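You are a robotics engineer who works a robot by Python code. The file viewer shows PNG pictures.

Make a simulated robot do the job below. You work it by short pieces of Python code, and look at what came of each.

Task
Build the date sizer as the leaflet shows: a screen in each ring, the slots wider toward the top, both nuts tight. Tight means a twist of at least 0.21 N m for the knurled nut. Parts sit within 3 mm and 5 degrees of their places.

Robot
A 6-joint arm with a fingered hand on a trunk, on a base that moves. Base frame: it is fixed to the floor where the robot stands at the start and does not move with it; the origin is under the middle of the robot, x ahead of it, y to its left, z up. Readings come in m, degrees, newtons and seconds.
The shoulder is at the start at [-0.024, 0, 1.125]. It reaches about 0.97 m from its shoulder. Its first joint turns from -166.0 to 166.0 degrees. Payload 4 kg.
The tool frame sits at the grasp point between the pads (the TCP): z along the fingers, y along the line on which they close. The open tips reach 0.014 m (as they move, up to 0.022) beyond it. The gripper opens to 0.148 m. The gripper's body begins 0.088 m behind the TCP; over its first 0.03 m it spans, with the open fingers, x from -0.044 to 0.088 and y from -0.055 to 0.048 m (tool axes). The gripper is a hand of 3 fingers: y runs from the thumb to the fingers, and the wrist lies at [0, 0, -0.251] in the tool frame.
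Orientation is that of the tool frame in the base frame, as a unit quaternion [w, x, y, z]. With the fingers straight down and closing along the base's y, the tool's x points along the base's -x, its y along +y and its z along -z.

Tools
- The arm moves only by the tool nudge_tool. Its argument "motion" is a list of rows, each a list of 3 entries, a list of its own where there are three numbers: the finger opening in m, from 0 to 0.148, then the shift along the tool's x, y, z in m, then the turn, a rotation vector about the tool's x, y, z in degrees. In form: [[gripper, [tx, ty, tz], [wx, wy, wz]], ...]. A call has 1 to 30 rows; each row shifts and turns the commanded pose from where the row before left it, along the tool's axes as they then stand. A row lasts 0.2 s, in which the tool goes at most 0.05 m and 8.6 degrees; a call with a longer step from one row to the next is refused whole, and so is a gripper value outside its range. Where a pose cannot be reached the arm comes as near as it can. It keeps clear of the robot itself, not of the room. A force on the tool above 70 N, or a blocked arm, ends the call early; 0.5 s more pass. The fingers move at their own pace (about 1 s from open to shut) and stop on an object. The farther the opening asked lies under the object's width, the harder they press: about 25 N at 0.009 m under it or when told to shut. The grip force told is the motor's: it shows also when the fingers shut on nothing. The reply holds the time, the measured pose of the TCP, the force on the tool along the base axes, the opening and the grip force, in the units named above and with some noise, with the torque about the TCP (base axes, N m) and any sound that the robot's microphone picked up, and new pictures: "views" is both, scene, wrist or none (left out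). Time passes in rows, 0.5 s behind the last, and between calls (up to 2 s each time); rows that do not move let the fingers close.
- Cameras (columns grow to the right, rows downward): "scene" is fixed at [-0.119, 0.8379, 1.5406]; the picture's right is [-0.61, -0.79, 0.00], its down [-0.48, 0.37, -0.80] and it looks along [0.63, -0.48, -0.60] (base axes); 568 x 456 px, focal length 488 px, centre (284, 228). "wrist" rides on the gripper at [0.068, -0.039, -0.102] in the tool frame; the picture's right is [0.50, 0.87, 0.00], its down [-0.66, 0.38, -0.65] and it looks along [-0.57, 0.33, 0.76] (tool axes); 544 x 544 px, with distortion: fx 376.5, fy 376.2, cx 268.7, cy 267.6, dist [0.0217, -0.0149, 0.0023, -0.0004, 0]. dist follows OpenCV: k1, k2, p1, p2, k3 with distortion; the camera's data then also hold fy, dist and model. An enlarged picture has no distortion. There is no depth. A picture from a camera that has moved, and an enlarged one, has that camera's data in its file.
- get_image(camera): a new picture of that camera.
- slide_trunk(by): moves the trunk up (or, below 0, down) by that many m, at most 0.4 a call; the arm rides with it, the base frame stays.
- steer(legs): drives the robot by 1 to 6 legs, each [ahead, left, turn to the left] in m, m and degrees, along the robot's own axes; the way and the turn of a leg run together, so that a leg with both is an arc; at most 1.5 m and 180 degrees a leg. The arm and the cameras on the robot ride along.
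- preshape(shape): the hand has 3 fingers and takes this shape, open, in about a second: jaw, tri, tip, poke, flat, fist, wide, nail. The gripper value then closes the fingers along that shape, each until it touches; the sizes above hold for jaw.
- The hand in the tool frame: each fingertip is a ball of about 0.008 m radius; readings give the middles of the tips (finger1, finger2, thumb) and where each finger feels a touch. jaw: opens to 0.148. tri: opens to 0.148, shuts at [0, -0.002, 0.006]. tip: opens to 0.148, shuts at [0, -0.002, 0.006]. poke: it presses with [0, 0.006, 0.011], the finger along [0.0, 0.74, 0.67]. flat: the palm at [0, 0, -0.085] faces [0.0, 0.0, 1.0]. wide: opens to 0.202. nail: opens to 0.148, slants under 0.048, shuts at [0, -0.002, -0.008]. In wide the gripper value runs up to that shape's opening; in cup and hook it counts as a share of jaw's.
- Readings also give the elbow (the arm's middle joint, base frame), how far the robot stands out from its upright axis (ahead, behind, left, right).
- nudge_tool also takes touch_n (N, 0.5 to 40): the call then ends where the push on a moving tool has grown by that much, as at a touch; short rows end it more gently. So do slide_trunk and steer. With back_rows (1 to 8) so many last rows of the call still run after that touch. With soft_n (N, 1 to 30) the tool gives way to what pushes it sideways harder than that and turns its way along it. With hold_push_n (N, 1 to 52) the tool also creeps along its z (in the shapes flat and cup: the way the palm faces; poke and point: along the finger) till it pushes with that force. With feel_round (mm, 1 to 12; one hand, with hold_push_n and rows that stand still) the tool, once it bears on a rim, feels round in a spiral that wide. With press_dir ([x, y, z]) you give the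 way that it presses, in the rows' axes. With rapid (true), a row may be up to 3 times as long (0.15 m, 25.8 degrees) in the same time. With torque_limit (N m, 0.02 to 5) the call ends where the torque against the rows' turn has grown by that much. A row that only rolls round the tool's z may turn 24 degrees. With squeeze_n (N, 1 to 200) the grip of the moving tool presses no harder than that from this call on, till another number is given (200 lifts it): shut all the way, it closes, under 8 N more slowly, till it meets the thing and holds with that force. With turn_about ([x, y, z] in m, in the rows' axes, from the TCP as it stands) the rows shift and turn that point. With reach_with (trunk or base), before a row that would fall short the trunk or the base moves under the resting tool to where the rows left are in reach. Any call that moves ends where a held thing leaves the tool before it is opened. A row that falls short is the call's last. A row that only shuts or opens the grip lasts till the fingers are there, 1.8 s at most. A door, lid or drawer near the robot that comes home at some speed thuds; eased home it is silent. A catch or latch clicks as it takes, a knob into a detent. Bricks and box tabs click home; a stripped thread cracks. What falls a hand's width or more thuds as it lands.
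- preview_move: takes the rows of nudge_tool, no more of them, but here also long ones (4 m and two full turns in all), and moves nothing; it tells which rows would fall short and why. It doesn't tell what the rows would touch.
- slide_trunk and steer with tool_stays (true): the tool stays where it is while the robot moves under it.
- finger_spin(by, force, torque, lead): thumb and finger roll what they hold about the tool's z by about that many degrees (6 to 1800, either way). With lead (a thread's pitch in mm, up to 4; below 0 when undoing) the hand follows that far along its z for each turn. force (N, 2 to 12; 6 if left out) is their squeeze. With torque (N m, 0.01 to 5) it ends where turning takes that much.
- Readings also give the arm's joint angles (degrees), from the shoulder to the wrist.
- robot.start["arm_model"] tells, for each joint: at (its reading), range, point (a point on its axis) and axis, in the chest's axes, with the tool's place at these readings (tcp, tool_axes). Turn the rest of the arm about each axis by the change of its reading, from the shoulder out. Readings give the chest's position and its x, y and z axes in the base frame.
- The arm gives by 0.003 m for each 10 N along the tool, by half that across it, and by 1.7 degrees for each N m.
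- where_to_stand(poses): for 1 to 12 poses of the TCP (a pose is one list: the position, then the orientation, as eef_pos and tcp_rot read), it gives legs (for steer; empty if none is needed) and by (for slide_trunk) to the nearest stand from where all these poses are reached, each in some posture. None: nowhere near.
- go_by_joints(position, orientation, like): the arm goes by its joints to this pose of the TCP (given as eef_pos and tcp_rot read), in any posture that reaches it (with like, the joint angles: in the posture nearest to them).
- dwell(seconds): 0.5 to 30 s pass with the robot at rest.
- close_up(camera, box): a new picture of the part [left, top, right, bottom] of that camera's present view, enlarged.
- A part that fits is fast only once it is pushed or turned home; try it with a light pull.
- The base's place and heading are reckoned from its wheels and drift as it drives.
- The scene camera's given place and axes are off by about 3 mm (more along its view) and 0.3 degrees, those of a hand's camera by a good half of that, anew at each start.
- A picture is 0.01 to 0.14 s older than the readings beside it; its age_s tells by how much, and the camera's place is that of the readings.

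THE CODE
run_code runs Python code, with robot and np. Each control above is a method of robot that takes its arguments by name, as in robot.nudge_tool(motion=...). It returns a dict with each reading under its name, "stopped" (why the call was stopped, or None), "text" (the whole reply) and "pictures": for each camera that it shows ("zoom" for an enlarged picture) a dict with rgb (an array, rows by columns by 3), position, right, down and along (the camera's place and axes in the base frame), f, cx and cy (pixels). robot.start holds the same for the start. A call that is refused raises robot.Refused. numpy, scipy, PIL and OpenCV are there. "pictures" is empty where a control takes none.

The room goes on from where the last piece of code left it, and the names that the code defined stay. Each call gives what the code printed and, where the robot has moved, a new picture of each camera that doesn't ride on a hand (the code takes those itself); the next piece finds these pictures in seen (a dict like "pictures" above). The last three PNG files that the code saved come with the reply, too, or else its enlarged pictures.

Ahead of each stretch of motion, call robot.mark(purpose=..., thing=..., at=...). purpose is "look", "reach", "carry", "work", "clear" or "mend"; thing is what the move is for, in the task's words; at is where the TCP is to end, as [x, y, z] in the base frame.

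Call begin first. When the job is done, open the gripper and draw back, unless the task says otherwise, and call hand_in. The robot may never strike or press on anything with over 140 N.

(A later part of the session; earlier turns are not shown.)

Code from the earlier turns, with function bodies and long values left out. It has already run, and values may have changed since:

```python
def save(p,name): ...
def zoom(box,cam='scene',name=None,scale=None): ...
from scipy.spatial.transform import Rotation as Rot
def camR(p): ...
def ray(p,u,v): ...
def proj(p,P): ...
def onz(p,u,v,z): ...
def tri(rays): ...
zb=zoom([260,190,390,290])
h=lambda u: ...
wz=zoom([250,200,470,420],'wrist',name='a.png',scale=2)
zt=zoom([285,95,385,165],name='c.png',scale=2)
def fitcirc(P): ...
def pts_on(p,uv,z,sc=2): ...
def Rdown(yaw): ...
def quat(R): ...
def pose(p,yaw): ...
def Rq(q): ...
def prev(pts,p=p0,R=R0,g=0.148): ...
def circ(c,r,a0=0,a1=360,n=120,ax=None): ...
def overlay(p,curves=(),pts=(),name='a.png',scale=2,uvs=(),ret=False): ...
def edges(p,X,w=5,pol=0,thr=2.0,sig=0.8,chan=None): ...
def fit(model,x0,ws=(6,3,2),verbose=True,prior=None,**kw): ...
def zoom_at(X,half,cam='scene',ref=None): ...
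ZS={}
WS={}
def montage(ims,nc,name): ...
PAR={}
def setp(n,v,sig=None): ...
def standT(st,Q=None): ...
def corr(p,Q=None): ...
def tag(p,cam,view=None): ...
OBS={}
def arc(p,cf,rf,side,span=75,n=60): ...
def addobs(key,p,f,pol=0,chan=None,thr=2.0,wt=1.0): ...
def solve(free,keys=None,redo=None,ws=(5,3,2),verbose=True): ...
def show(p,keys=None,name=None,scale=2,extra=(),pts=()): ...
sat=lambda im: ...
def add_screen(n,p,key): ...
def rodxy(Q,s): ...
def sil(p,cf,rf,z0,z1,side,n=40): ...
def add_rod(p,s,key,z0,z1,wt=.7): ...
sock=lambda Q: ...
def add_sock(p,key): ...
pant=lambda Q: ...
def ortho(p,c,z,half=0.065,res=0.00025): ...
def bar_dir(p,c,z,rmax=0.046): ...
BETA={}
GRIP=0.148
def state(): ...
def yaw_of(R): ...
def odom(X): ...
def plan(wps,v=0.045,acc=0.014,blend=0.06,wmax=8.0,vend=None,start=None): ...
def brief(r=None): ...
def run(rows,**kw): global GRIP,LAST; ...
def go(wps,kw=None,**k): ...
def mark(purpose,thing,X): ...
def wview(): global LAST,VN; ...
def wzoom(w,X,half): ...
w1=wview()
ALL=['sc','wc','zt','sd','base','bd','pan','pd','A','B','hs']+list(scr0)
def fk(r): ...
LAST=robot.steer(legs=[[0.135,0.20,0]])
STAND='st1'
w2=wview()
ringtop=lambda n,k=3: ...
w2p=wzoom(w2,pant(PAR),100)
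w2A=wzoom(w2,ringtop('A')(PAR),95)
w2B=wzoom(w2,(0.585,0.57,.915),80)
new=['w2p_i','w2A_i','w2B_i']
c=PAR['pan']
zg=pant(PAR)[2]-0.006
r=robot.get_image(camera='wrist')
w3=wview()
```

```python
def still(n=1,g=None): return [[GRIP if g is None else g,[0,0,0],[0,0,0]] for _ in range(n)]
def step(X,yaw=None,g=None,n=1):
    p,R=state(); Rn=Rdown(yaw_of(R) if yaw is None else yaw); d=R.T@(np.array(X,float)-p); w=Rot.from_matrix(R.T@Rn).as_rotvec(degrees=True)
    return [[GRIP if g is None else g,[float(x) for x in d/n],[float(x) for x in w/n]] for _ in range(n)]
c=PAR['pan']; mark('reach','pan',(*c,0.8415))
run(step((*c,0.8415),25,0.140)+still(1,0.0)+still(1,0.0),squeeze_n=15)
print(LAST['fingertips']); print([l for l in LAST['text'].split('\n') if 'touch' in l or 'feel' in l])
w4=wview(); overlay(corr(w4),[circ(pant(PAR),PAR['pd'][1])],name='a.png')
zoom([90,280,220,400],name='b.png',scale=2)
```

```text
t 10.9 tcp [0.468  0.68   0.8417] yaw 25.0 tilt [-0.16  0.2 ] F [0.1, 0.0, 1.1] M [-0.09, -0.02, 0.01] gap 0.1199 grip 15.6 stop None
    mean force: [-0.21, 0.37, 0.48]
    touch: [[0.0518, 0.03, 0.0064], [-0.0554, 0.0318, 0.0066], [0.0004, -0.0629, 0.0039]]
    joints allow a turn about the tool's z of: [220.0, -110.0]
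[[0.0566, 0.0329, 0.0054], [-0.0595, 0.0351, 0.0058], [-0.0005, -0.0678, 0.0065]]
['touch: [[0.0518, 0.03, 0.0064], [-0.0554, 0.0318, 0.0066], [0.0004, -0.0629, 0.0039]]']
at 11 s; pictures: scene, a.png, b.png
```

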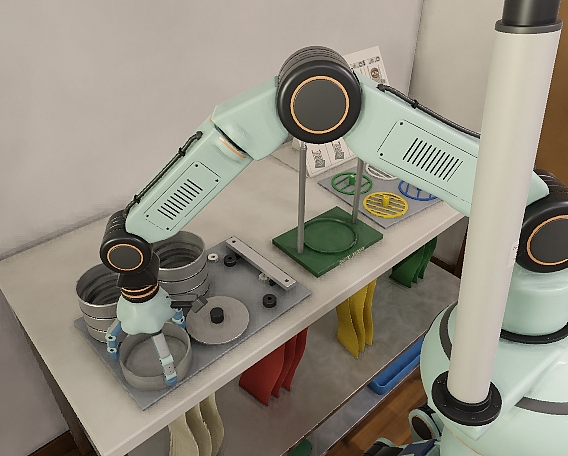

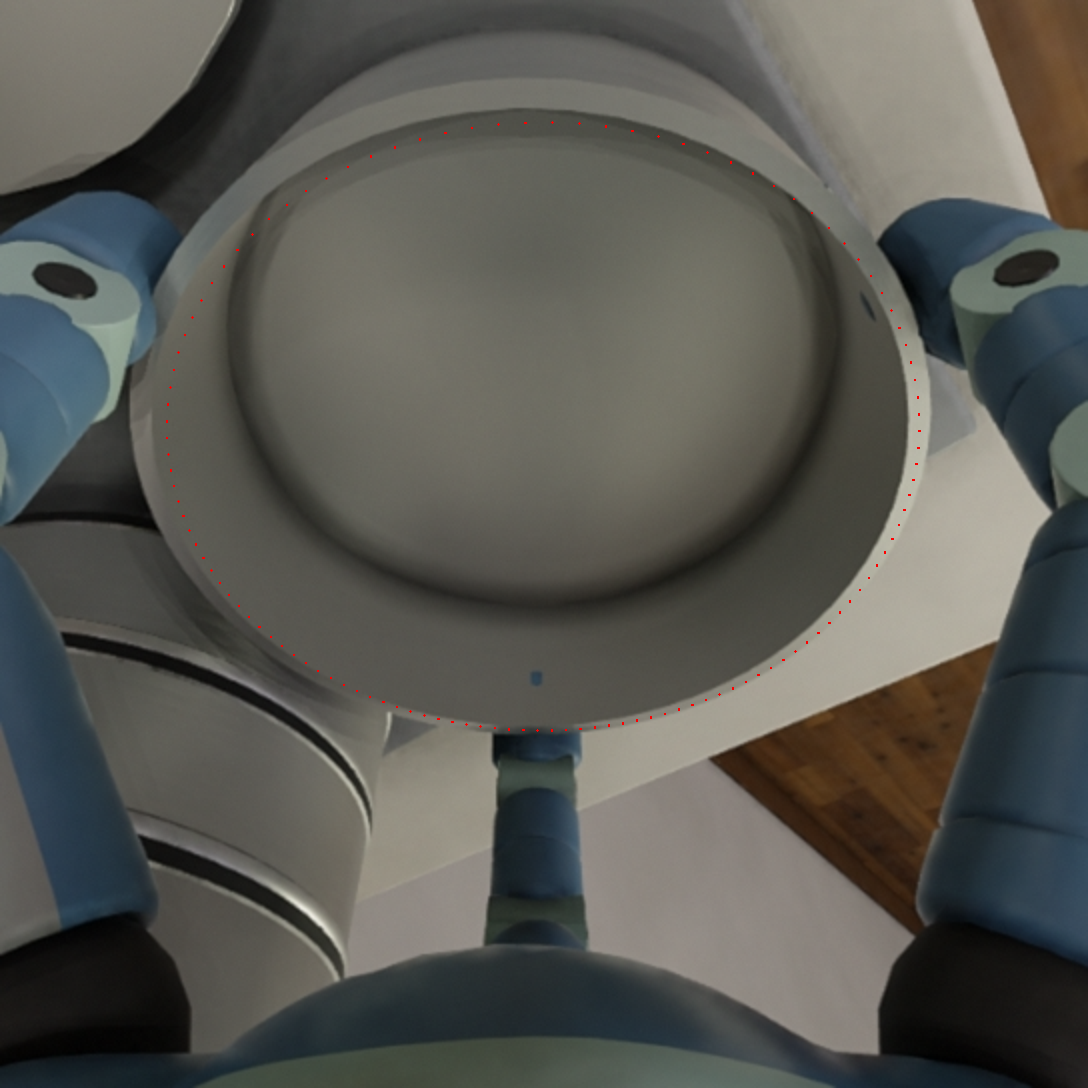

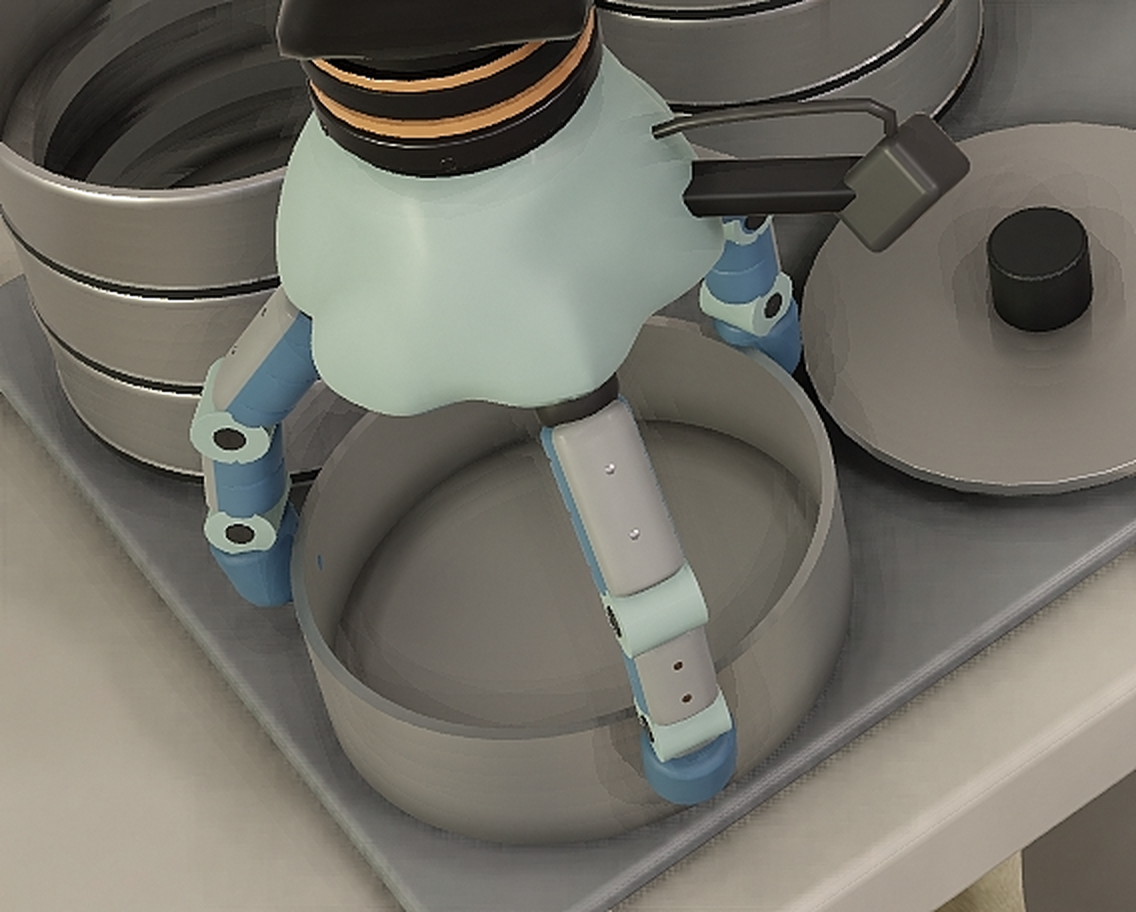

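```python
WORLD=dict(nA=3,nB=3,tower=0.0,lid=True)
def obstacles():
    zt=PAR['zt'][0]; O=[('rodL',rodxy(PAR,1),.007,1.114),('rodR',rodxy(PAR,-1),.007,1.114)]
    for n in 'AB':
        if WORLD['n'+n]>0: O.append((n,PAR[n],.0635,ringtop(n,WORLD['n'+n])(PAR)[2]))
    if WORLD['lid']: O+= [('lidknob',(0.484,0.541),.012,0.84),('lid',(0.484,0.541),.0625,0.82)]
    O.append(('tower',PAR['base'][:2],.068 if not WORLD['tower'] else .0635,max(0.823,WORLD['tower'])))
    for t in np.linspace(0,1,9): O.append(('bar',(0.46+0.2*t,0.376+0.012*t),.016,0.831))
    return O
def handpts(g,held=None):
    rt=max(g,0.016)/2+.008; S=[((0,0,-.112),.052),((0,0,-.16),.035),((0,0,-.205),.045),((0,0,-.251),.05),((.076,-.044,-.108),.019)]
    for a in np.radians([30,150,270]):
        for r,z,s in((rt,.003,.0115),(min(rt+.012,.078),-.016,.012),(np.interp(rt,[.016,.068,.082],[.048,.069,.067]),-.045,.013),(.045,-.075,.013)):
            S.append(((r*np.cos(a),r*np.sin(a),z),s))
    if held: S+=[(tuple(p),0.0) for p in circ((0,0,held[1]),held[0],n=48)]
    return np.array([s[0] for s in S]),np.array([s[1] for s in S])
def clearance(rows,held=None,gap=None,start=None):
    p,R=start or state(); best={}
    for g,d,w in rows:
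        for k in range(4):
            pp=p+R@np.array(d)*(k+1)/4; RR=R@Rot.from_rotvec(np.array(w)*(k+1)/4,degrees=True).as_matrix()
            X,rad=handpts(gap or g,held); X=X@RR.T+pp
            for n,c,r,zt in obstacles():
                dh=np.linalg.norm(X[:,:2]-np.array(c),axis=1)-r; dz=X[:,2]-zt
                dd=np.where((dh>0)&(dz>0),np.hypot(dh,dz),np.maximum(dh,dz))-rad; best[n]=min(best.get(n,9),dd.min())
        p,R=pp,RR
    return {k:round(float(v),3) for k,v in best.items() if v<0.05}
# camera mount in the tool frame, averaged
ms=[]
for w in(w1,w2,w3,w4):
    Rt=Rq(w['read']['tcp_rot']); ms.append((Rt.T@(w['position']-np.array(w['read']['eef_pos'])),Rt.T@camR(w).T))
MT=np.mean([m[0] for m in ms],0); MR=Rot.from_matrix([m[1] for m in ms]).mean().as_matrix(); print(MT,MR.T)
def toolpose(w):  # tool pose in the world at that picture
    u,_,vt=np.linalg.svd(camR(w).T); R=(u@vt)@MR.T; p=w['position']-R@MT; Rs,ts=standT(w['stand']); return Rs@p+ts,Rs@R
def intool(w):
    d=PAR['wc']; q=dict(w); R=MR@Rot.from_rotvec(d[3:]).as_matrix(); q.update(position=MT+MR@d[:3],right=R[:,0],down=R[:,1],along=R[:,2]); return q
def tiltR(a,b): return Rot.from_rotvec([a,b,0]).as_matrix()
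def held_circle(w,r,x0,pol=1,name=None,ws=(10,5,3,2)):
    q=intool(w); m=lambda x:[(q,circ(x[:3],r,n=200,ax=tiltR(x[3],x[4])),pol)]
    x,E=fit(m,x0,ws=ws,verbose=True); print('  tilt deg',np.degrees(x[3:5]))
    if name: overlay(q,[m(x)[0][1]],name=name)
    return x
def tipcentre():
    c,r,_=fitcirc(np.array(LAST['fingertips'])); return c,r
hp=held_circle(w4,PAR['pd'][1],[-.001,0,-.005,0,0]); print(tipcentre())
bx=PAR['base']; YT=np.degrees(bx[2])-120; FW=np.array([np.sin(bx[2]),-np.cos(bx[2])]); print(YT,FW)
front=lambda d,z:np.array([*(PAR['base'][:2]-d*FW),z])
p,_=state()
rows=plan([((p[0],p[1],0.885),25),((0.425,0.60,0.90),20),((0.395,0.36,0.895),-20),(front(0.125,0.885),YT)],blend=[.03,.08,.12],v=.04)+still(1)
print(len(rows),clearance(rows,held=(.0625,.035),gap=.12),robot.preview_move(motion=rows)['text'])
```

```text
[ 0.0668 -0.0399 -0.1011] [[ 0.4999  0.8661  0.0006]
 [-0.6551  0.3786 -0.6539]
 [-0.5665  0.3265  0.7566]]
fit [ 0.0003 -0.002  -0.0047  0.001  -0.0039] n 142 inl 142 med 0.07
  tilt deg [ 0.0547 -0.2222]
(array([-0.0021, -0.0004]), np.float64(0.06746552661751384))
-27.616246432151385 [0.9991 0.0416]
18 {'rodL': 0.037, 'A': 0.007, 'lidknob': 0.023, 'lid': 0.014, 'tower': 0.027, 'bar': 0.026} every row is in reach
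fingertips at the last pose, as now bent (base frame): [[0.383, 0.237, 0.875], [0.487, 0.184, 0.875], [0.387, 0.121, 0.873]]
at 11 s; pictures: scene
```

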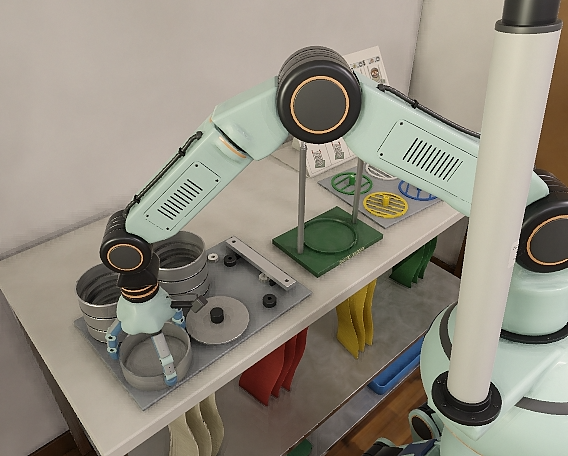

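```python
mark('carry','pan',(*PAR['base'][:2],0.85))
run(rows); print(LAST['fingertips'],LAST['joint angles'])
w5=wview(); hp=held_circle(w5,PAR['pd'][1],hp); print(tipcentre())
rods=lambda:[np.c_[np.tile(rodxy(PAR,s),(60,1)),np.linspace(.815,1.11,60)] for s in(1,-1)]
overlay(corr(w5),[circ(sock(PAR),PAR['bd'][3])]+rods(),name='a.png')
zoom([250,130,450,330],name='b.png',scale=2)
```

```text
t 14.7 tcp [0.4195 0.1862 0.8804] yaw -27.7 tilt [ 0.28 -0.3 ] F [0.1, 0.6, -1.7] M [0.02, 0.0, 0.02] gap 0.1196 grip 15.2 stop None
    touch: [[0.0523, 0.0292, 0.0061], [-0.055, 0.0318, 0.006], [-0.0001, -0.0629, 0.0042]]
    joints allow a turn about the tool's z of: [240.0, -100.0]
[[0.0578, 0.0321, 0.0064], [-0.0595, 0.0351, 0.0058], [-0.0005, -0.0678, 0.0065]] [2.8, 15.5, 0.0, 141.8, 2.9, 14.9, -67.9]
fit [-0.     -0.0023 -0.0044 -0.0016 -0.0053] n 184 inl 184 med 0.06
  tilt deg [-0.0936 -0.3025]
(array([-0.0017, -0.0001]), np.float64(0.06768002754160894))
at 15 s; pictures: scene, a.png, b.png
```

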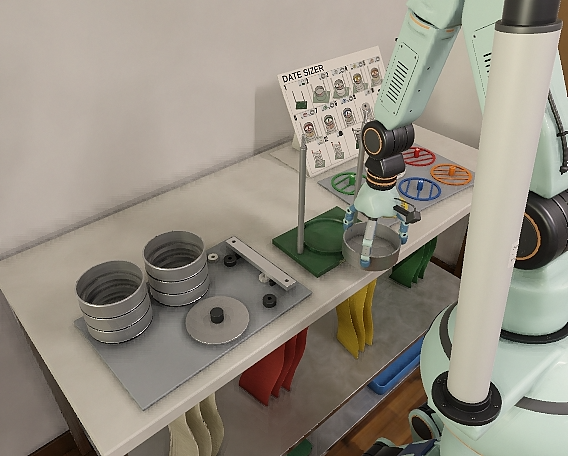

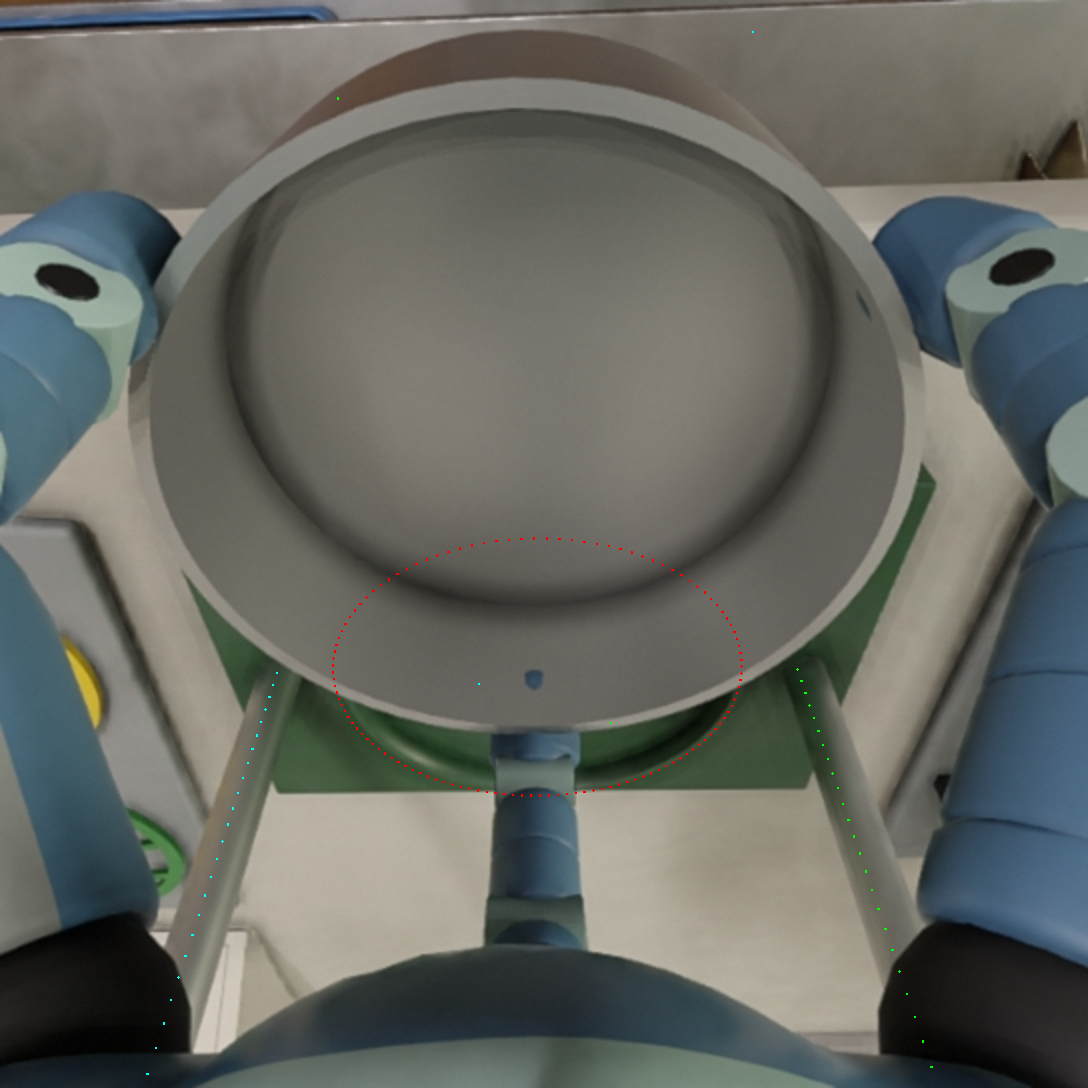

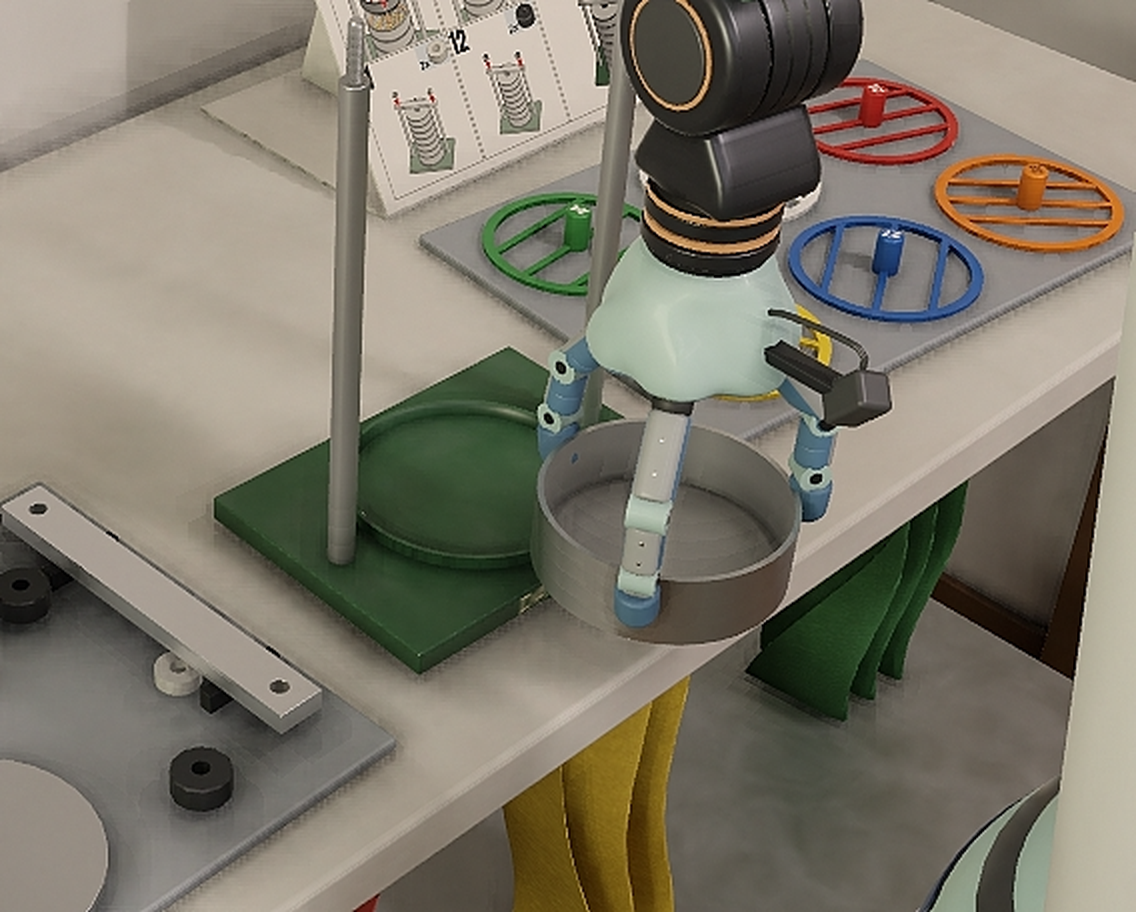

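```python
import re,ast
rng=np.random.default_rng(0)
def cmdpose(N=14):
    F=np.array(LAST['fingertips']); D=[];Y=[]
    for i in range(N):
        d=rng.uniform(-1,1,3)*(0.9 if i%2 else 0.05)
        t=robot.preview_move(motion=[[GRIP,[float(x) for x in d],[0,0,0]]])['text']
        y=np.array(ast.literal_eval(re.search(r'base frame\): (\[\[.*\]\])',t).group(1)))
        D+=list(F+d);Y+=list(y)
    D=np.array(D);Y=np.array(Y); R,_=Rot.align_vectors(Y-Y.mean(0),D-D.mean(0)); R=R.as_matrix(); p=Y.mean(0)-R@D.mean(0)
    Rs,ts=standT(STAND); return Rs@p+ts,Rs@R,np.abs(D@R.T+p-Y).max()
import time;t0=time.time();pc,Rc,e=cmdpose();print(time.time()-t0,pc,yaw_of(Rc),np.degrees(Rot.from_matrix(Rc@Rdown(yaw_of(Rc)).T).as_rotvec()),e); brief()
def toolT(w):
    u,_,vt=np.linalg.svd(camR(w).T); R=(u@vt)@MR.T; p=w['position']-R@MT
    def f(Q):
        e=Q[w['view']]; Rs,ts=standT(w['stand'],Q); Re=Rot.from_rotvec(e[3:]).as_matrix()
        return Rs@(w['position']+e[:3]+Re@(p-w['position']))+ts,Rs@Re@R
    return f
def heldf(w,hn,rf,dz=0,a0=0,a1=360,n=120):
    T=toolT(w)
    def f(Q):
        p,R=T(Q); x=Q[hn]; ax=tiltR(x[3],x[4]); return circ(x[:3]+ax[:,2]*dz,rf(Q),a0,a1,n,ax)@R.T+p
    return f
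setp('h5',hp,[.01,.01,.01,.05,.05]); Ri=lambda Q:Q['pd'][1]
addobs('w5h',w5,heldf(w5,'h5',Ri),1,wt=1.5)
s5=tag(zoom_at(state()[0],36),'scene'); addobs('s5h',s5,heldf(w5,'h5',Ri),1)
w5L=wzoom(w5,(*rodxy(PAR,1),0.86),85); w5R=wzoom(w5,(*rodxy(PAR,-1),0.86),85)
add_rod(w5L,1,'w5',0.83,0.92); add_rod(w5R,-1,'w5',0.83,0.92)
new=[k for k in OBS if k[:2] in('w5','s5')]
VS=['v1','v2',w3['view'],w5['view']]
solve(ALL+VS+['st1','h5'],redo=new,ws=(10,5,2)); print([PAR[v] for v in VS])
montage([show(s5,scale=1),show(w5L,scale=1),show(w5R,scale=1)],3,'a.png')
```

```text
5.286970138549805 [0.4202 0.184  0.8805] -27.568174907921588 [ 0.1664 -0.3208  0.0005] 0.0014387146665155726
t 14.7 tcp [0.4195 0.1862 0.8804] yaw -27.7 tilt [ 0.28 -0.3 ] F [0.1, 0.6, -1.7] M [0.02, 0.0, 0.02] gap 0.1196 grip 15.2 stop None
    touch: [[0.0523, 0.0292, 0.0061], [-0.055, 0.0318, 0.006], [-0.0001, -0.0629, 0.0042]]
    joints allow a turn about the tool's z of: [240.0, -100.0]
w5h:111/0.07 s5h:95/0.12 w5+1+1:33/0.11 w5+1-1:29/0.27 w5-1+1:32/0.10 w5-1-1:31/0.12
  sc [-0.0032  0.     -0.0027 -0.0022  0.0035  0.0013] +- [0.98 1.64 1.51 0.48 0.91 0.72]
  wc [ 0.0006  0.0001  0.0004 -0.0009 -0.0008  0.0006] +- [0.93 1.25 1.54 0.6  0.98 0.88]
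  zt [0.8056] +- [1.89]
  sd [0.0581 0.0514 0.003 ] +- [0.07 0.07 0.13]
  base [0.5482 0.1921 1.6128] +- [0.98 1.24 1.49]
  bd [0.09   0.007  0.8218 0.0681 0.0655] +- [0.11 0.04 1.89 0.18 0.18]
  pan [0.4694 0.681 ] +- [1.17 1.32]
  pd [0.0624 0.0594 0.0402] +- [0.1  0.09 0.35]
  A [0.6025 0.6935] +- [1.32 1.42]
  B [0.616  0.5545] +- [1.26 1.39]
  hs [0.1092] +- [0.34]
  white [ 0.6936 -0.1648] +- [1.11 1.35]
  yellow [ 0.5654 -0.0271] +- [0.97 1.23]
  orange [ 0.5566 -0.2945] +- [1.02 1.26]
  red [ 0.6897 -0.2986] +- [1.14 1.36]
  green [ 0.6973 -0.0308] +- [1.1  1.35]
  blue [ 0.5616 -0.1611] +- [0.98 1.23]
  st1 [0.0023 0.0029 0.0008] +- [0.75 0.58 1.19]
  h5 [-0.0024 -0.0014 -0.0038 -0.0021 -0.0044] +- [0.8  1.01 1.85 1.92 1.93]
[array([-0.0001,  0.    ,  0.    , -0.0006,  0.001 ,  0.0003]), array([-0.0002,  0.0003, -0.0004,  0.001 ,  0.0018,  0.0004]), array([ 0.0002, -0.0002,  0.0002, -0.0001, -0.0004, -0.0004]), array([ 0.    , -0.0001,  0.0002,  0.0001, -0.0004,  0.0001])]
at 15 s; pictures: scene, a.png
```

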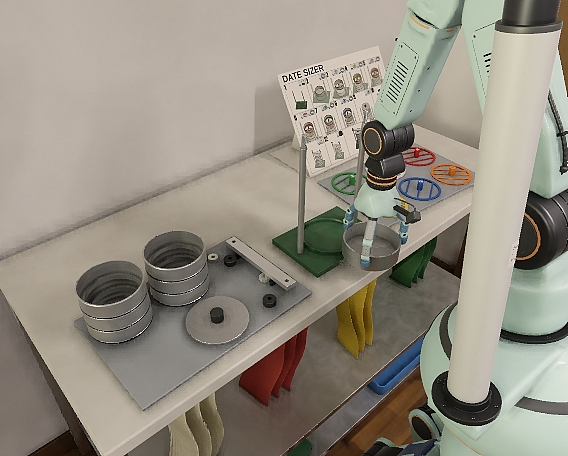

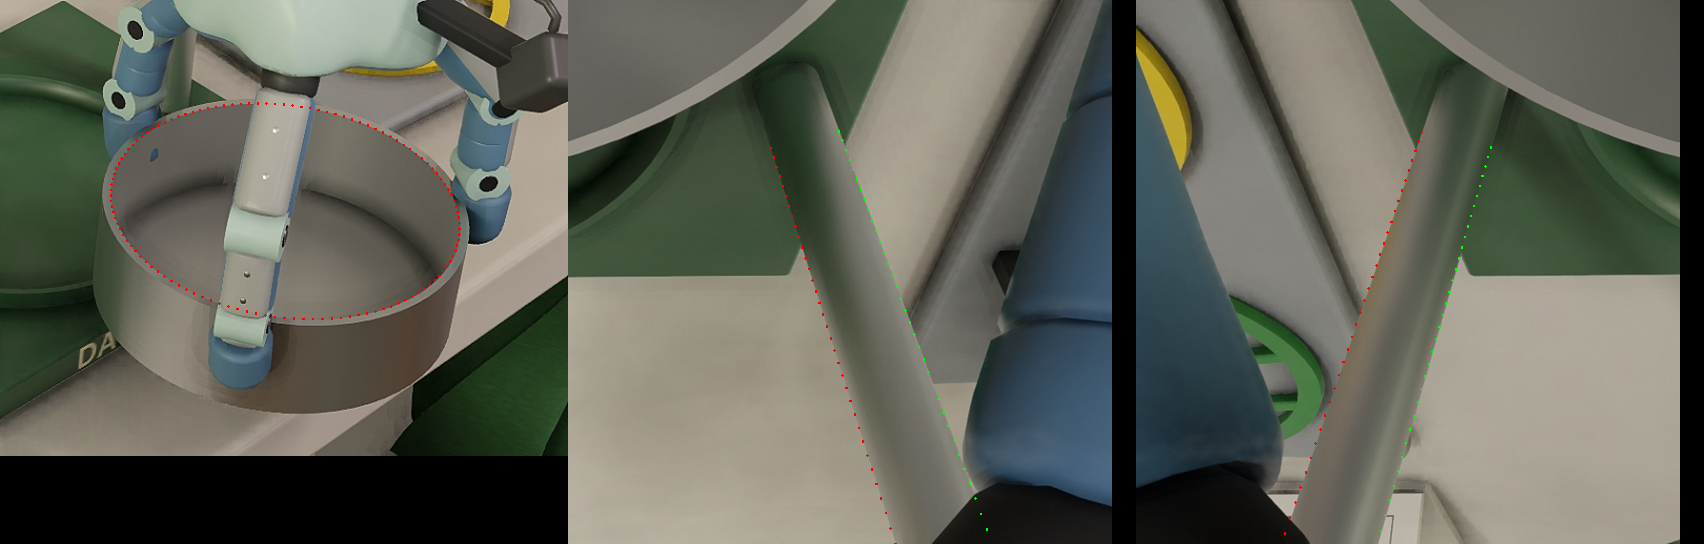

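```python
def setcmd(N=10):
    global CMD
    pc,Rc,e=cmdpose(N); Rs,ts=standT(STAND); CMD=(Rs.T@(pc-ts),Rs.T@Rc)
def cmd():
    Rs,ts=standT(STAND); return Rs@CMD[0]+ts,Rs@CMD[1]
setcmd(14)
_plan=plan
def plan(wps,**k):
    k.setdefault('start',cmd()); return _plan(wps,**k)
def step(X=None,yaw=None,g=None,n=1,d=None,tilt=None):
    p,R=state(); pc,Rc=cmd(); Rn=Rc if yaw is None else Rdown(yaw)
    if tilt is not None: Rn=Rot.from_rotvec(tilt).as_matrix()@Rn
    d=Rc.T@(np.array(X,float)-p if d is None else np.array(d,float)); w=Rot.from_matrix(Rc.T@Rn).as_rotvec(degrees=True)
    return [[GRIP if g is None else g,[float(x) for x in d/n],[float(x) for x in w/n]] for _ in range(n)]
def run(rows,**kw):
    global LAST,GRIP,CMD
    for i in range(0,len(rows),30):
        part=rows[i:i+30]; LAST=robot.nudge_tool(motion=part,**kw); GRIP=part[-1][0]
        if LAST['stopped'] or any(k in kw for k in('hold_push_n','soft_n')):
            setcmd(); 
            if LAST['stopped']: break
        else:
            p,R=CMD
            for g,d,w in part: p=p+R@np.array(d); R=R@Rot.from_rotvec(w,degrees=True).as_matrix()
            CMD=(p,R)
    brief(); print('    meas-cmd mm',np.round((state()[0]-cmd()[0])*1000,1)); return LAST
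def tcp_for(X,hx,yaw): return np.array(X,float)-Rdown(yaw)@np.array(hx[:3])
YT=np.degrees(PAR['base'][2])-120
T=tcp_for((*PAR['base'][:2],PAR['bd'][2]+0.006+PAR['pd'][2]),PAR['h5'],YT); print(T)
rows=plan([(T+[0,0,.016],YT),(T,YT)],blend=.03,v=.035)+still(2)
print(len(rows),clearance(rows,held=(.0625,.036),gap=.12))
mark('carry','pan',T-[0,0,.014]); run(rows)
w6=wview(); setp('h6',PAR['h5'],[.01,.01,.01,.05,.05])
s6=tag(zoom_at(state()[0]-[0,0,.01],40),'scene')
addobs('w6h',w6,heldf(w6,'h6',Ri),1,wt=1.5); addobs('s6h',s6,heldf(w6,'h6',Ri),1)
overlay(corr(w6),[circ(sock(PAR),PAR['bd'][3]),OBS['w6h']['f'](PAR)],name='a.png')
show(s6,name='b.png',extra=[circ(sock(PAR),PAR['bd'][3])])
```

```text
[0.5468 0.1944 0.8641]
9 {'rodL': 0.016, 'rodR': 0.025, 'tower': 0.005}
t 16.6 tcp [0.5472 0.1949 0.8618] yaw -27.6 tilt [-0.2   0.17] F [0.4, 0.3, -1.5] M [-0.02, 0.02, 0.02] gap 0.1196 grip 15.6 stop None
    mean force: [0.92, -0.49, -1.58]
    touch: [[0.0519, 0.0289, 0.006], [-0.0553, 0.0322, 0.0061], [0.0002, -0.0631, 0.0044]]
    joints allow a turn about the tool's z of: [230.0, -110.0]
    meas-cmd mm [ 0.4  0.5 -2.3]
at 17 s; pictures: scene, a.png, b.png
```

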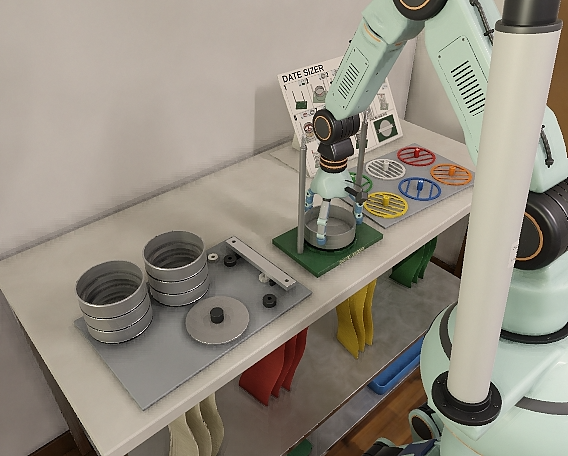

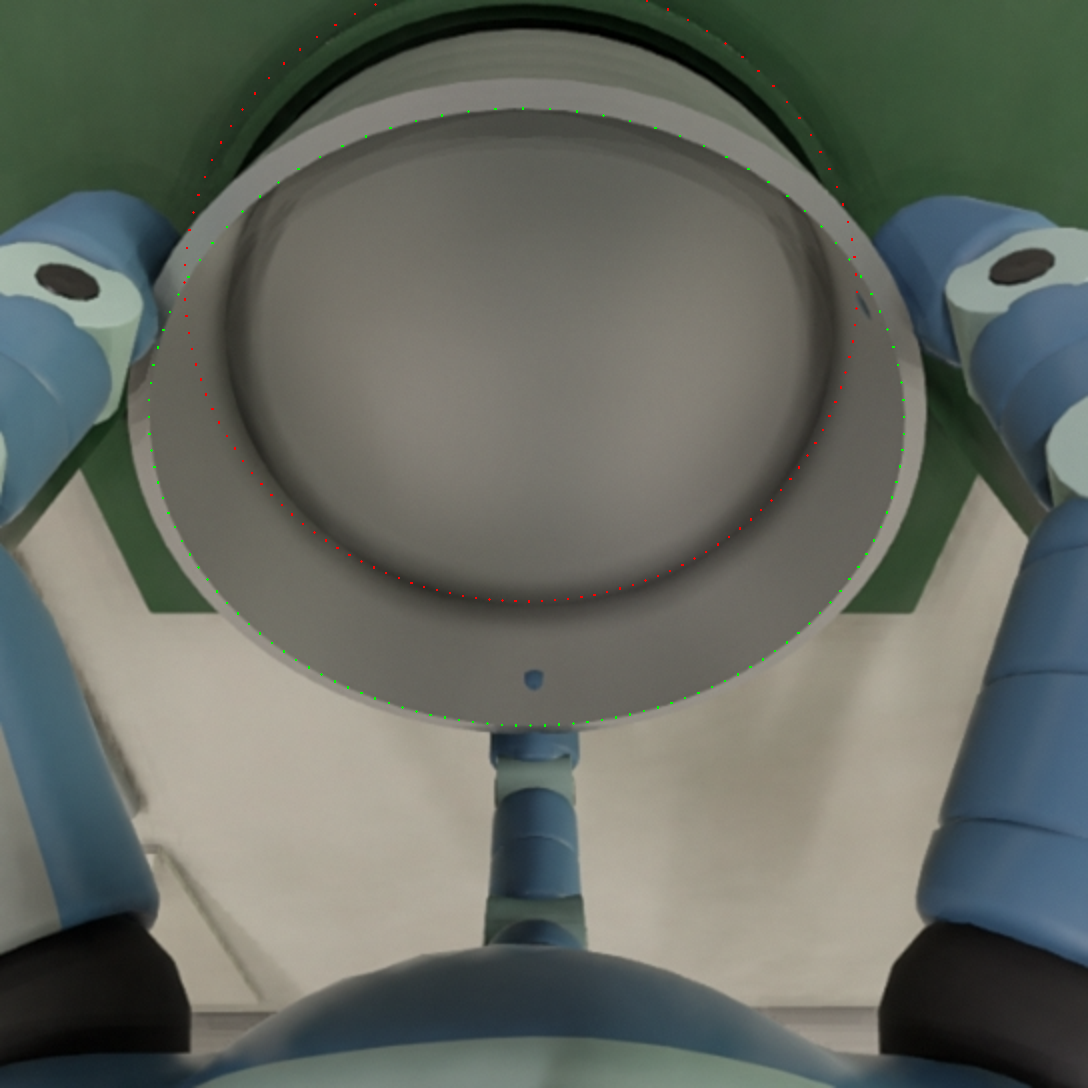

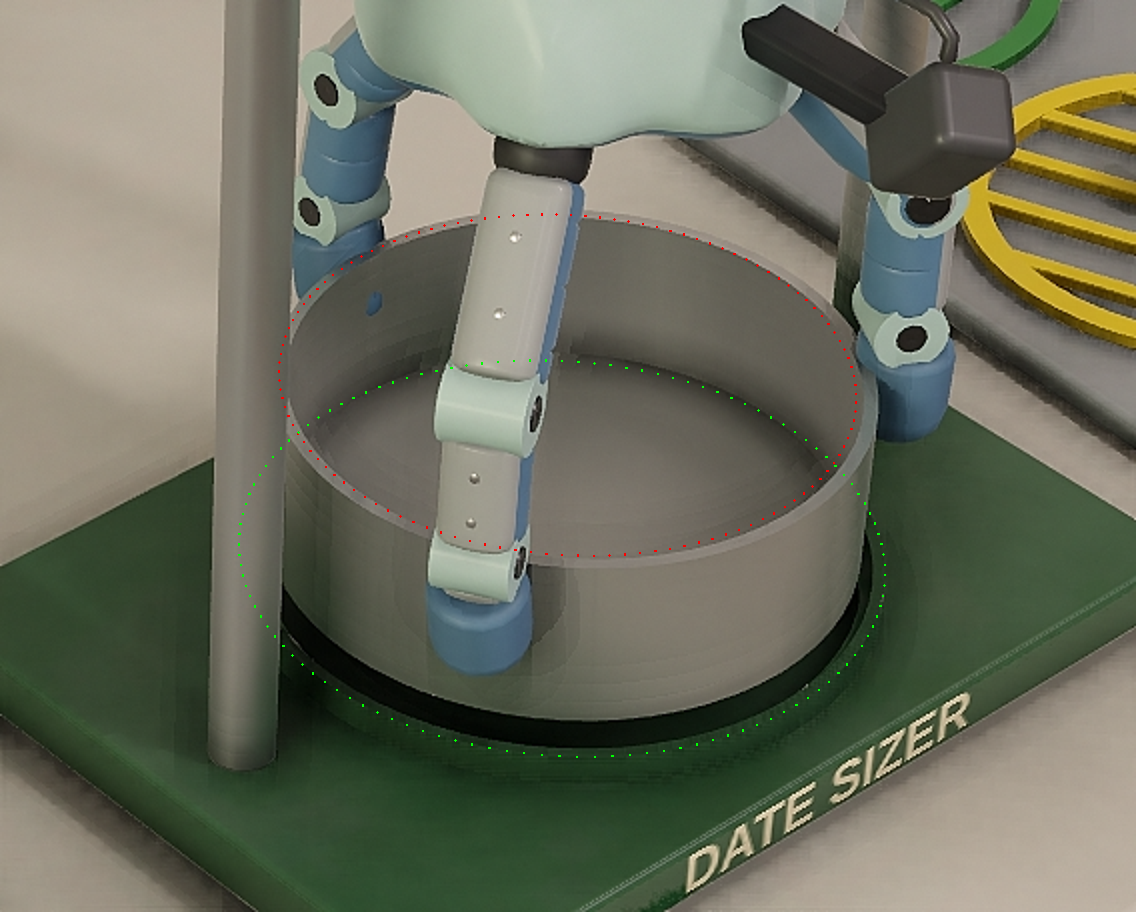

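```python
addobs('w6si',w6,arc(w6,sock,lambda Q:Q['bd'][4],'near',50),1,thr=1.5); addobs('s6si',s6,arc(s6,sock,lambda Q:Q['bd'][4],'near',60),1,thr=1.5)
new=['w6h','s6h','w6si','s6si']; VS.append(w6['view'])
solve(ALL+VS+['st1','h5','h6'],redo=new,ws=(4,2)); print([PAR[v] for v in VS])
def held_world(w,hn,dz=0):
    p,R=toolT(w)(PAR); x=PAR[hn]; ax=R@tiltR(x[3],x[4]); return p+R@x[:3]+ax[:,2]*dz, np.degrees([ax[1,2],-ax[0,2]])
print(held_world(w6,'h6',PAR['pd'][2]),PAR['base'])
```

```text
w6h:108/0.08 s6h:90/0.18 w6si:49/0.19 s6si:59/0.25
  sc [-0.0033  0.0001 -0.0032 -0.0024  0.0025  0.0008] +- [0.93 1.6  1.49 0.47 0.87 0.68]
  wc [ 0.0002  0.0003  0.0015 -0.0016  0.0001 -0.0003] +- [0.89 1.22 1.46 0.56 0.92 0.83]
  zt [0.8051] +- [1.84]
  sd [0.0582 0.0514 0.003 ] +- [0.07 0.06 0.13]
  base [0.5492 0.1928 1.6137] +- [0.9  1.15 1.44]
  bd [0.0901 0.007  0.8213 0.0682 0.0655] +- [0.1  0.04 1.83 0.16 0.15]
  pan [0.4701 0.6819] +- [1.13 1.22]
  pd [0.0625 0.0594 0.0399] +- [0.1  0.08 0.32]
  A [0.6033 0.6945] +- [1.26 1.31]
  B [0.6169 0.5554] +- [1.19 1.28]
  hs [0.109] +- [0.33]
  white [ 0.6949 -0.1641] +- [0.98 1.25]
  yellow [ 0.5665 -0.0265] +- [0.87 1.14]
  orange [ 0.5579 -0.294 ] +- [0.9  1.17]
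  red [ 0.6911 -0.2979] +- [1.   1.26]
  green [ 0.6985 -0.0301] +- [0.98 1.25]
  blue [ 0.5628 -0.1605] +- [0.87 1.14]
  st1 [0.0018 0.0031 0.0004] +- [0.72 0.56 1.14]
  h5 [-0.0034 -0.0012 -0.0031 -0.002  -0.0043] +- [0.7  0.93 1.81 1.92 1.98]
  h6 [-0.0034 -0.0011 -0.003  -0.0026 -0.0057] +- [0.7  0.94 1.81 2.01 2.  ]
[array([-0.0002, -0.0001,  0.    , -0.0009,  0.0012,  0.0005]), array([-0.0002,  0.0003, -0.0003,  0.0009,  0.0018,  0.0008]), array([ 0.0002, -0.0002,  0.0001, -0.0002, -0.0004, -0.0004]), array([ 0.0003,  0.0002,  0.0003,  0.0006, -0.0008,  0.001 ]), array([-0.0003, -0.0003, -0.0003, -0.0007,  0.0007, -0.0004])]
(array([0.5487, 0.1933, 0.8263]), array([-0.0846, -0.2145])) [0.5492 0.1928 1.6137]
at 17 s; pictures: none, as the robot has not moved
```

```python
hc,_=held_world(w6,'h6',PAR['pd'][2]); e=PAR['base'][:2]-hc[:2]
mark('carry','pan',state()[0]+[e[0],e[1],-.013])
run(step(d=[e[0],e[1],-.003])+step(d=[0,0,-.015],n=5),touch_n=5)
w7=wview(); h7=held_circle(w7,PAR['pd'][1],PAR['h6']); p,R=toolpose(w7); print('rim centre',p+R@h7[:3])
zoom_at(state()[0]-[0,0,.01],40); 
```

```text
t 18.4 tcp [0.548  0.1945 0.8515] yaw -27.6 tilt [-0.06  0.25] F [-0.2, 0.3, 0.8] M [-0.02, 0.07, 0.02] gap 0.1193 grip 15.4 stop stopped in row 6: the force on the tool changed by as much as was asked; the commanded pose now lies on the row's line, as far along as the tool got
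    touch: [[0.052, 0.0287, 0.0058], [-0.0553, 0.0314, 0.006], [-0.0004, -0.063, 0.0045]]
    joints allow a turn about the tool's z of: [230.0, -110.0]
    stopped in row 6: the force on the tool changed by as much as was asked; the commanded pose now lies on the row's line, as far along as the tool got
    meas-cmd mm [ 1.2  0.2 -0.3]
fit [-0.0035 -0.0012 -0.0032 -0.0018 -0.0026] n 180 inl 180 med 0.05
  tilt deg [-0.1011 -0.1505]
rim centre [0.5498 0.1921 0.8542]
at 18 s; pictures: scene, 154_zoom.png
```

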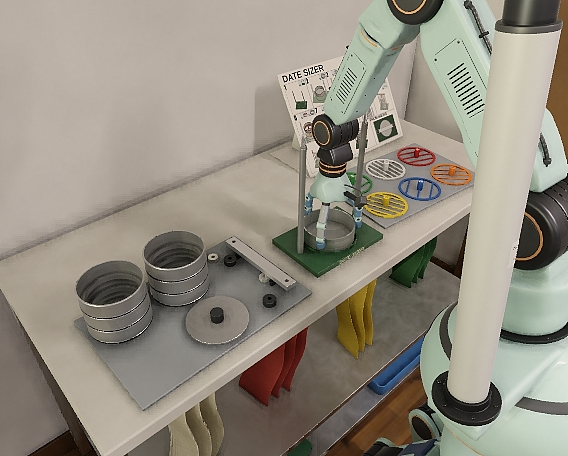

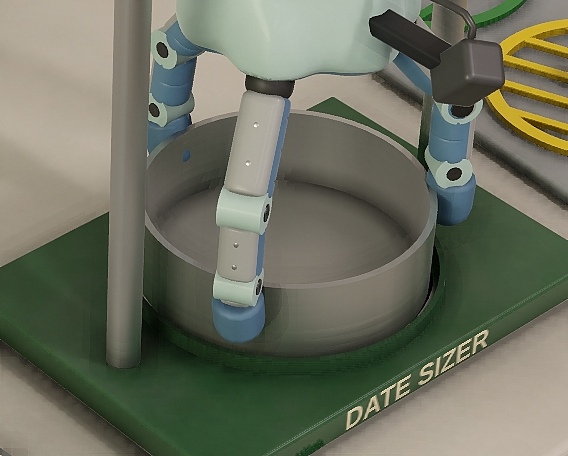

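```python
for a,b in(((1077,406),(373,109)),((503,750),(981,396)),((108,451),(648,689)),((673,159),(94,487))):
    print(tri([ray(corr(zb),h(a[0]),h(a[1])),ray(corr(wz),h(b[0]),h(b[1]))]))
for n,uv in(('L',[(210,503),(207,657)]),('R',[(922,228),(908,378)])):
    for u,v in uv: print(n,tri([ray(corr(zt),h(u),h(v)),(np.array([*rodxy(PAR,1 if n=='L' else -1),.8]),np.array([0,0,1.]))]))
# knob heights
for n in WS:
    pass
setp('kn',[0.008,0.026],[.002,.005])
n='yellow'
knob=lambda n:(lambda Q:(*Q[n],Q['zt'][0]+Q['kn'][1]))
for n in('yellow','blue','green'):
    for p,k in((ZS[n],'s'),(WS[n],'w')):
        for sd in(1,-1): addobs('kn%s%s%d'%(n,k,sd),p,sil(p,lambda Q,n=n:Q[n],lambda Q:Q['kn'][0],.811,.828,sd,20),0,chan=sat)
        addobs('knt'+n+k,p,arc(p,knob(n),lambda Q:Q['kn'][0]-.0005,'far',60,20),-1,chan=sat)
ks=[k for k in OBS if k.startswith('kn')]
solve(['kn'],keys=ks,ws=(8,4,2))
montage([show(WS['blue'],scale=1),show(ZS['blue'],scale=1)],2,'a.png')
for k in ks: del OBS[k]
```

```text
(array([0.4739, 0.0803, 0.8133]), [1.0, 1.0])
(array([0.4659, 0.2984, 0.813 ]), [0.1, 0.1])
(array([0.6235, 0.3054, 0.8126]), [0.3, 0.3])
(array([0.6327, 0.0873, 0.8132]), [0.3, 0.3])
L (array([0.5453, 0.2828, 1.1134]), [0.0, 0.0])
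L (array([0.5452, 0.2827, 1.084 ]), [0.1, 0.1])
R (array([0.5531, 0.1029, 1.1129]), [0.2, 0.2])
R (array([0.553 , 0.1027, 1.0825]), [0.1, 0.1])
knyellows1:20/0.47 knyellows-1:20/0.09 kntyellows:7/1.18 knyelloww1:20/0.08 knyelloww-1:20/0.35 kntyelloww:20/0.28 knblues1:20/0.16 knblues-1:20/0.10 kntblues:20/0.31 knbluew1:18/1.32 knbluew-1:20/0.16 kntbluew:20/0.15 kngreens1:17/0.25 kngreens-1:20/0.22 kntgreens:10/0.10 kngreenw1:20/0.18 kngreenw-1:20/0.08 kntgreenw:17/0.40
  kn [0.0079 0.0246] +- [0.04 0.11]
at 18 s; pictures: a.png
```

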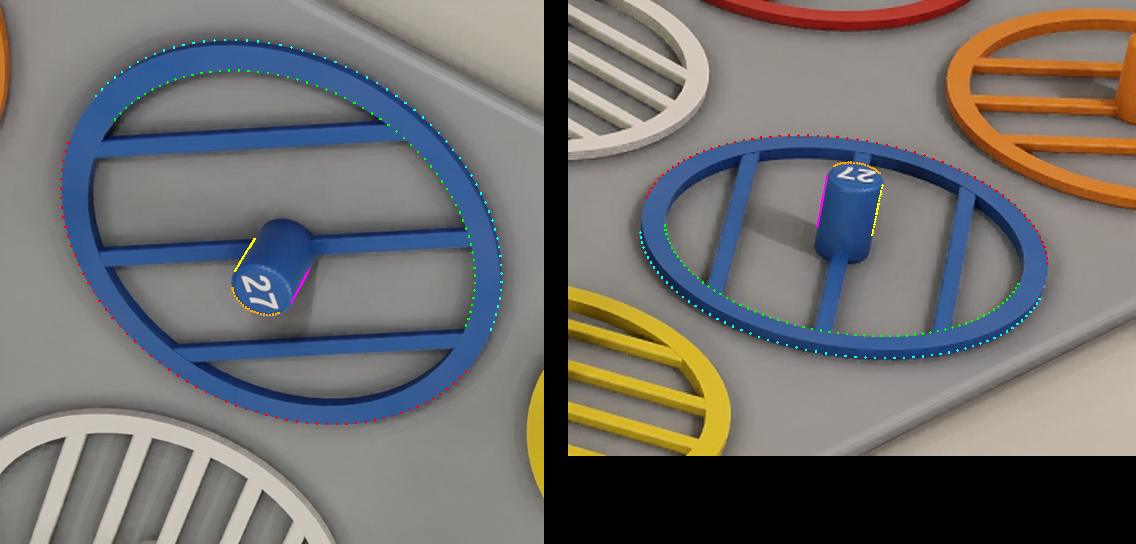

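```python
WORLD['tower']=0.854
p,_=cmd(); mark('clear','pan',front(0.11,0.89))
run(still(1,0.142))
w8=wview(); h8=held_circle(w8,PAR['pd'][1],h7); p_,R_=toolpose(w8); print('pan rim',p_+R_@h8[:3])
c=PAR['white']; ys=BETA['white']-180+YT-2.5; print(ys)
rows=plan([((p[0],p[1],0.892),YT,0.142),(front(0.125,0.897),YT,0.11),((0.45,0.0,0.895),None,0.05),((c[0]-.02,c[1],0.875),ys,0.04),((*c,0.858),ys,0.04)],blend=[.015,.07,.12,.03])+still(1,0.04)
print(len(rows),clearance(rows),robot.preview_move(motion=rows)['text'])
```

```text
t 19.5 tcp [0.5468 0.1944 0.8514] yaw -27.6 tilt [-0.11  0.03] F [-0.3, 0.8, 0.5] M [-0.01, -0.01, 0.01] gap 0.1434 grip 0.0 stop None
    mean force: [0.15, 0.26, 0.07]
    joints allow a turn about the tool's z of: [230.0, -110.0]
    meas-cmd mm [ 0.   0.1 -0.4]
fit [-0.0035 -0.001  -0.0032 -0.0009 -0.0008] n 195 inl 195 med 0.07
  tilt deg [-0.0518 -0.0433]
pan rim [0.5502 0.1922 0.8548]
-31.59462883947097
19 {'rodL': 0.027, 'rodR': 0.029, 'tower': 0.002} every row is in reach
fingertips at the last pose, as now bent (base frame): [[0.656, -0.098, 0.852], [0.771, -0.169, 0.852], [0.652, -0.234, 0.852]]
at 20 s; pictures: scene
```

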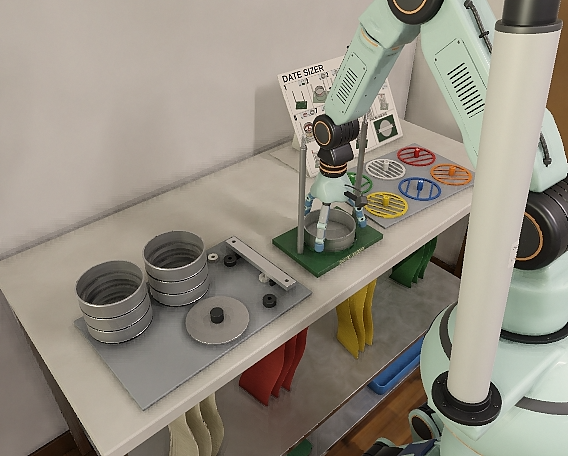

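```python
mark('reach','white screen (12)',(*c,0.828))
run(rows); print(LAST['fingertips'],LAST['joint angles'])
w9=wview(); overlay(corr(w9),[circ((*c,.808),.0582),circ((*c,.8297),.008,n=30)],name='a.png')
s9=tag(zoom_at((*c,.85),30),'scene'); overlay(corr(s9),[circ((*c,.808),.0582)],pts=[state()[0]+state()[1]@np.array(f) for f in LAST['fingertips']],name='b.png')
sp=tag(zoom_at((*PAR['base'][:2],.84),34),'scene')
setp('t0',[0.5495,0.1925,0.854],.01); addobs('sp_i',sp,arc(sp,lambda Q:Q['t0'],Ri,'all'),1); solve(['t0'],keys=['sp_i']); show(sp,name='c.png')
```

```text
t 23.5 tcp [ 0.6945 -0.1627  0.8585] yaw -31.4 tilt [ 0.11 -0.03] F [-0.2, -0.9, 0.5] M [0.02, 0.0, -0.02] gap 0.0388 grip 0.0 stop None
    joints allow a turn about the tool's z of: [260.0, -80.0]
    meas-cmd mm [-0.4  1.4  0.5]
[[0.0247, 0.014, 0.0055], [-0.0243, 0.0135, 0.006], [-0.0003, -0.0276, 0.0058]] [31.9, 61.7, 0.0, 48.3, 4.6, 63.6, -92.4]
sp_i:114/0.06
  t0 [0.5488 0.1931 0.8547] +- [0.85 0.84 0.88]
at 24 s; pictures: scene, a.png, b.png, c.png
```

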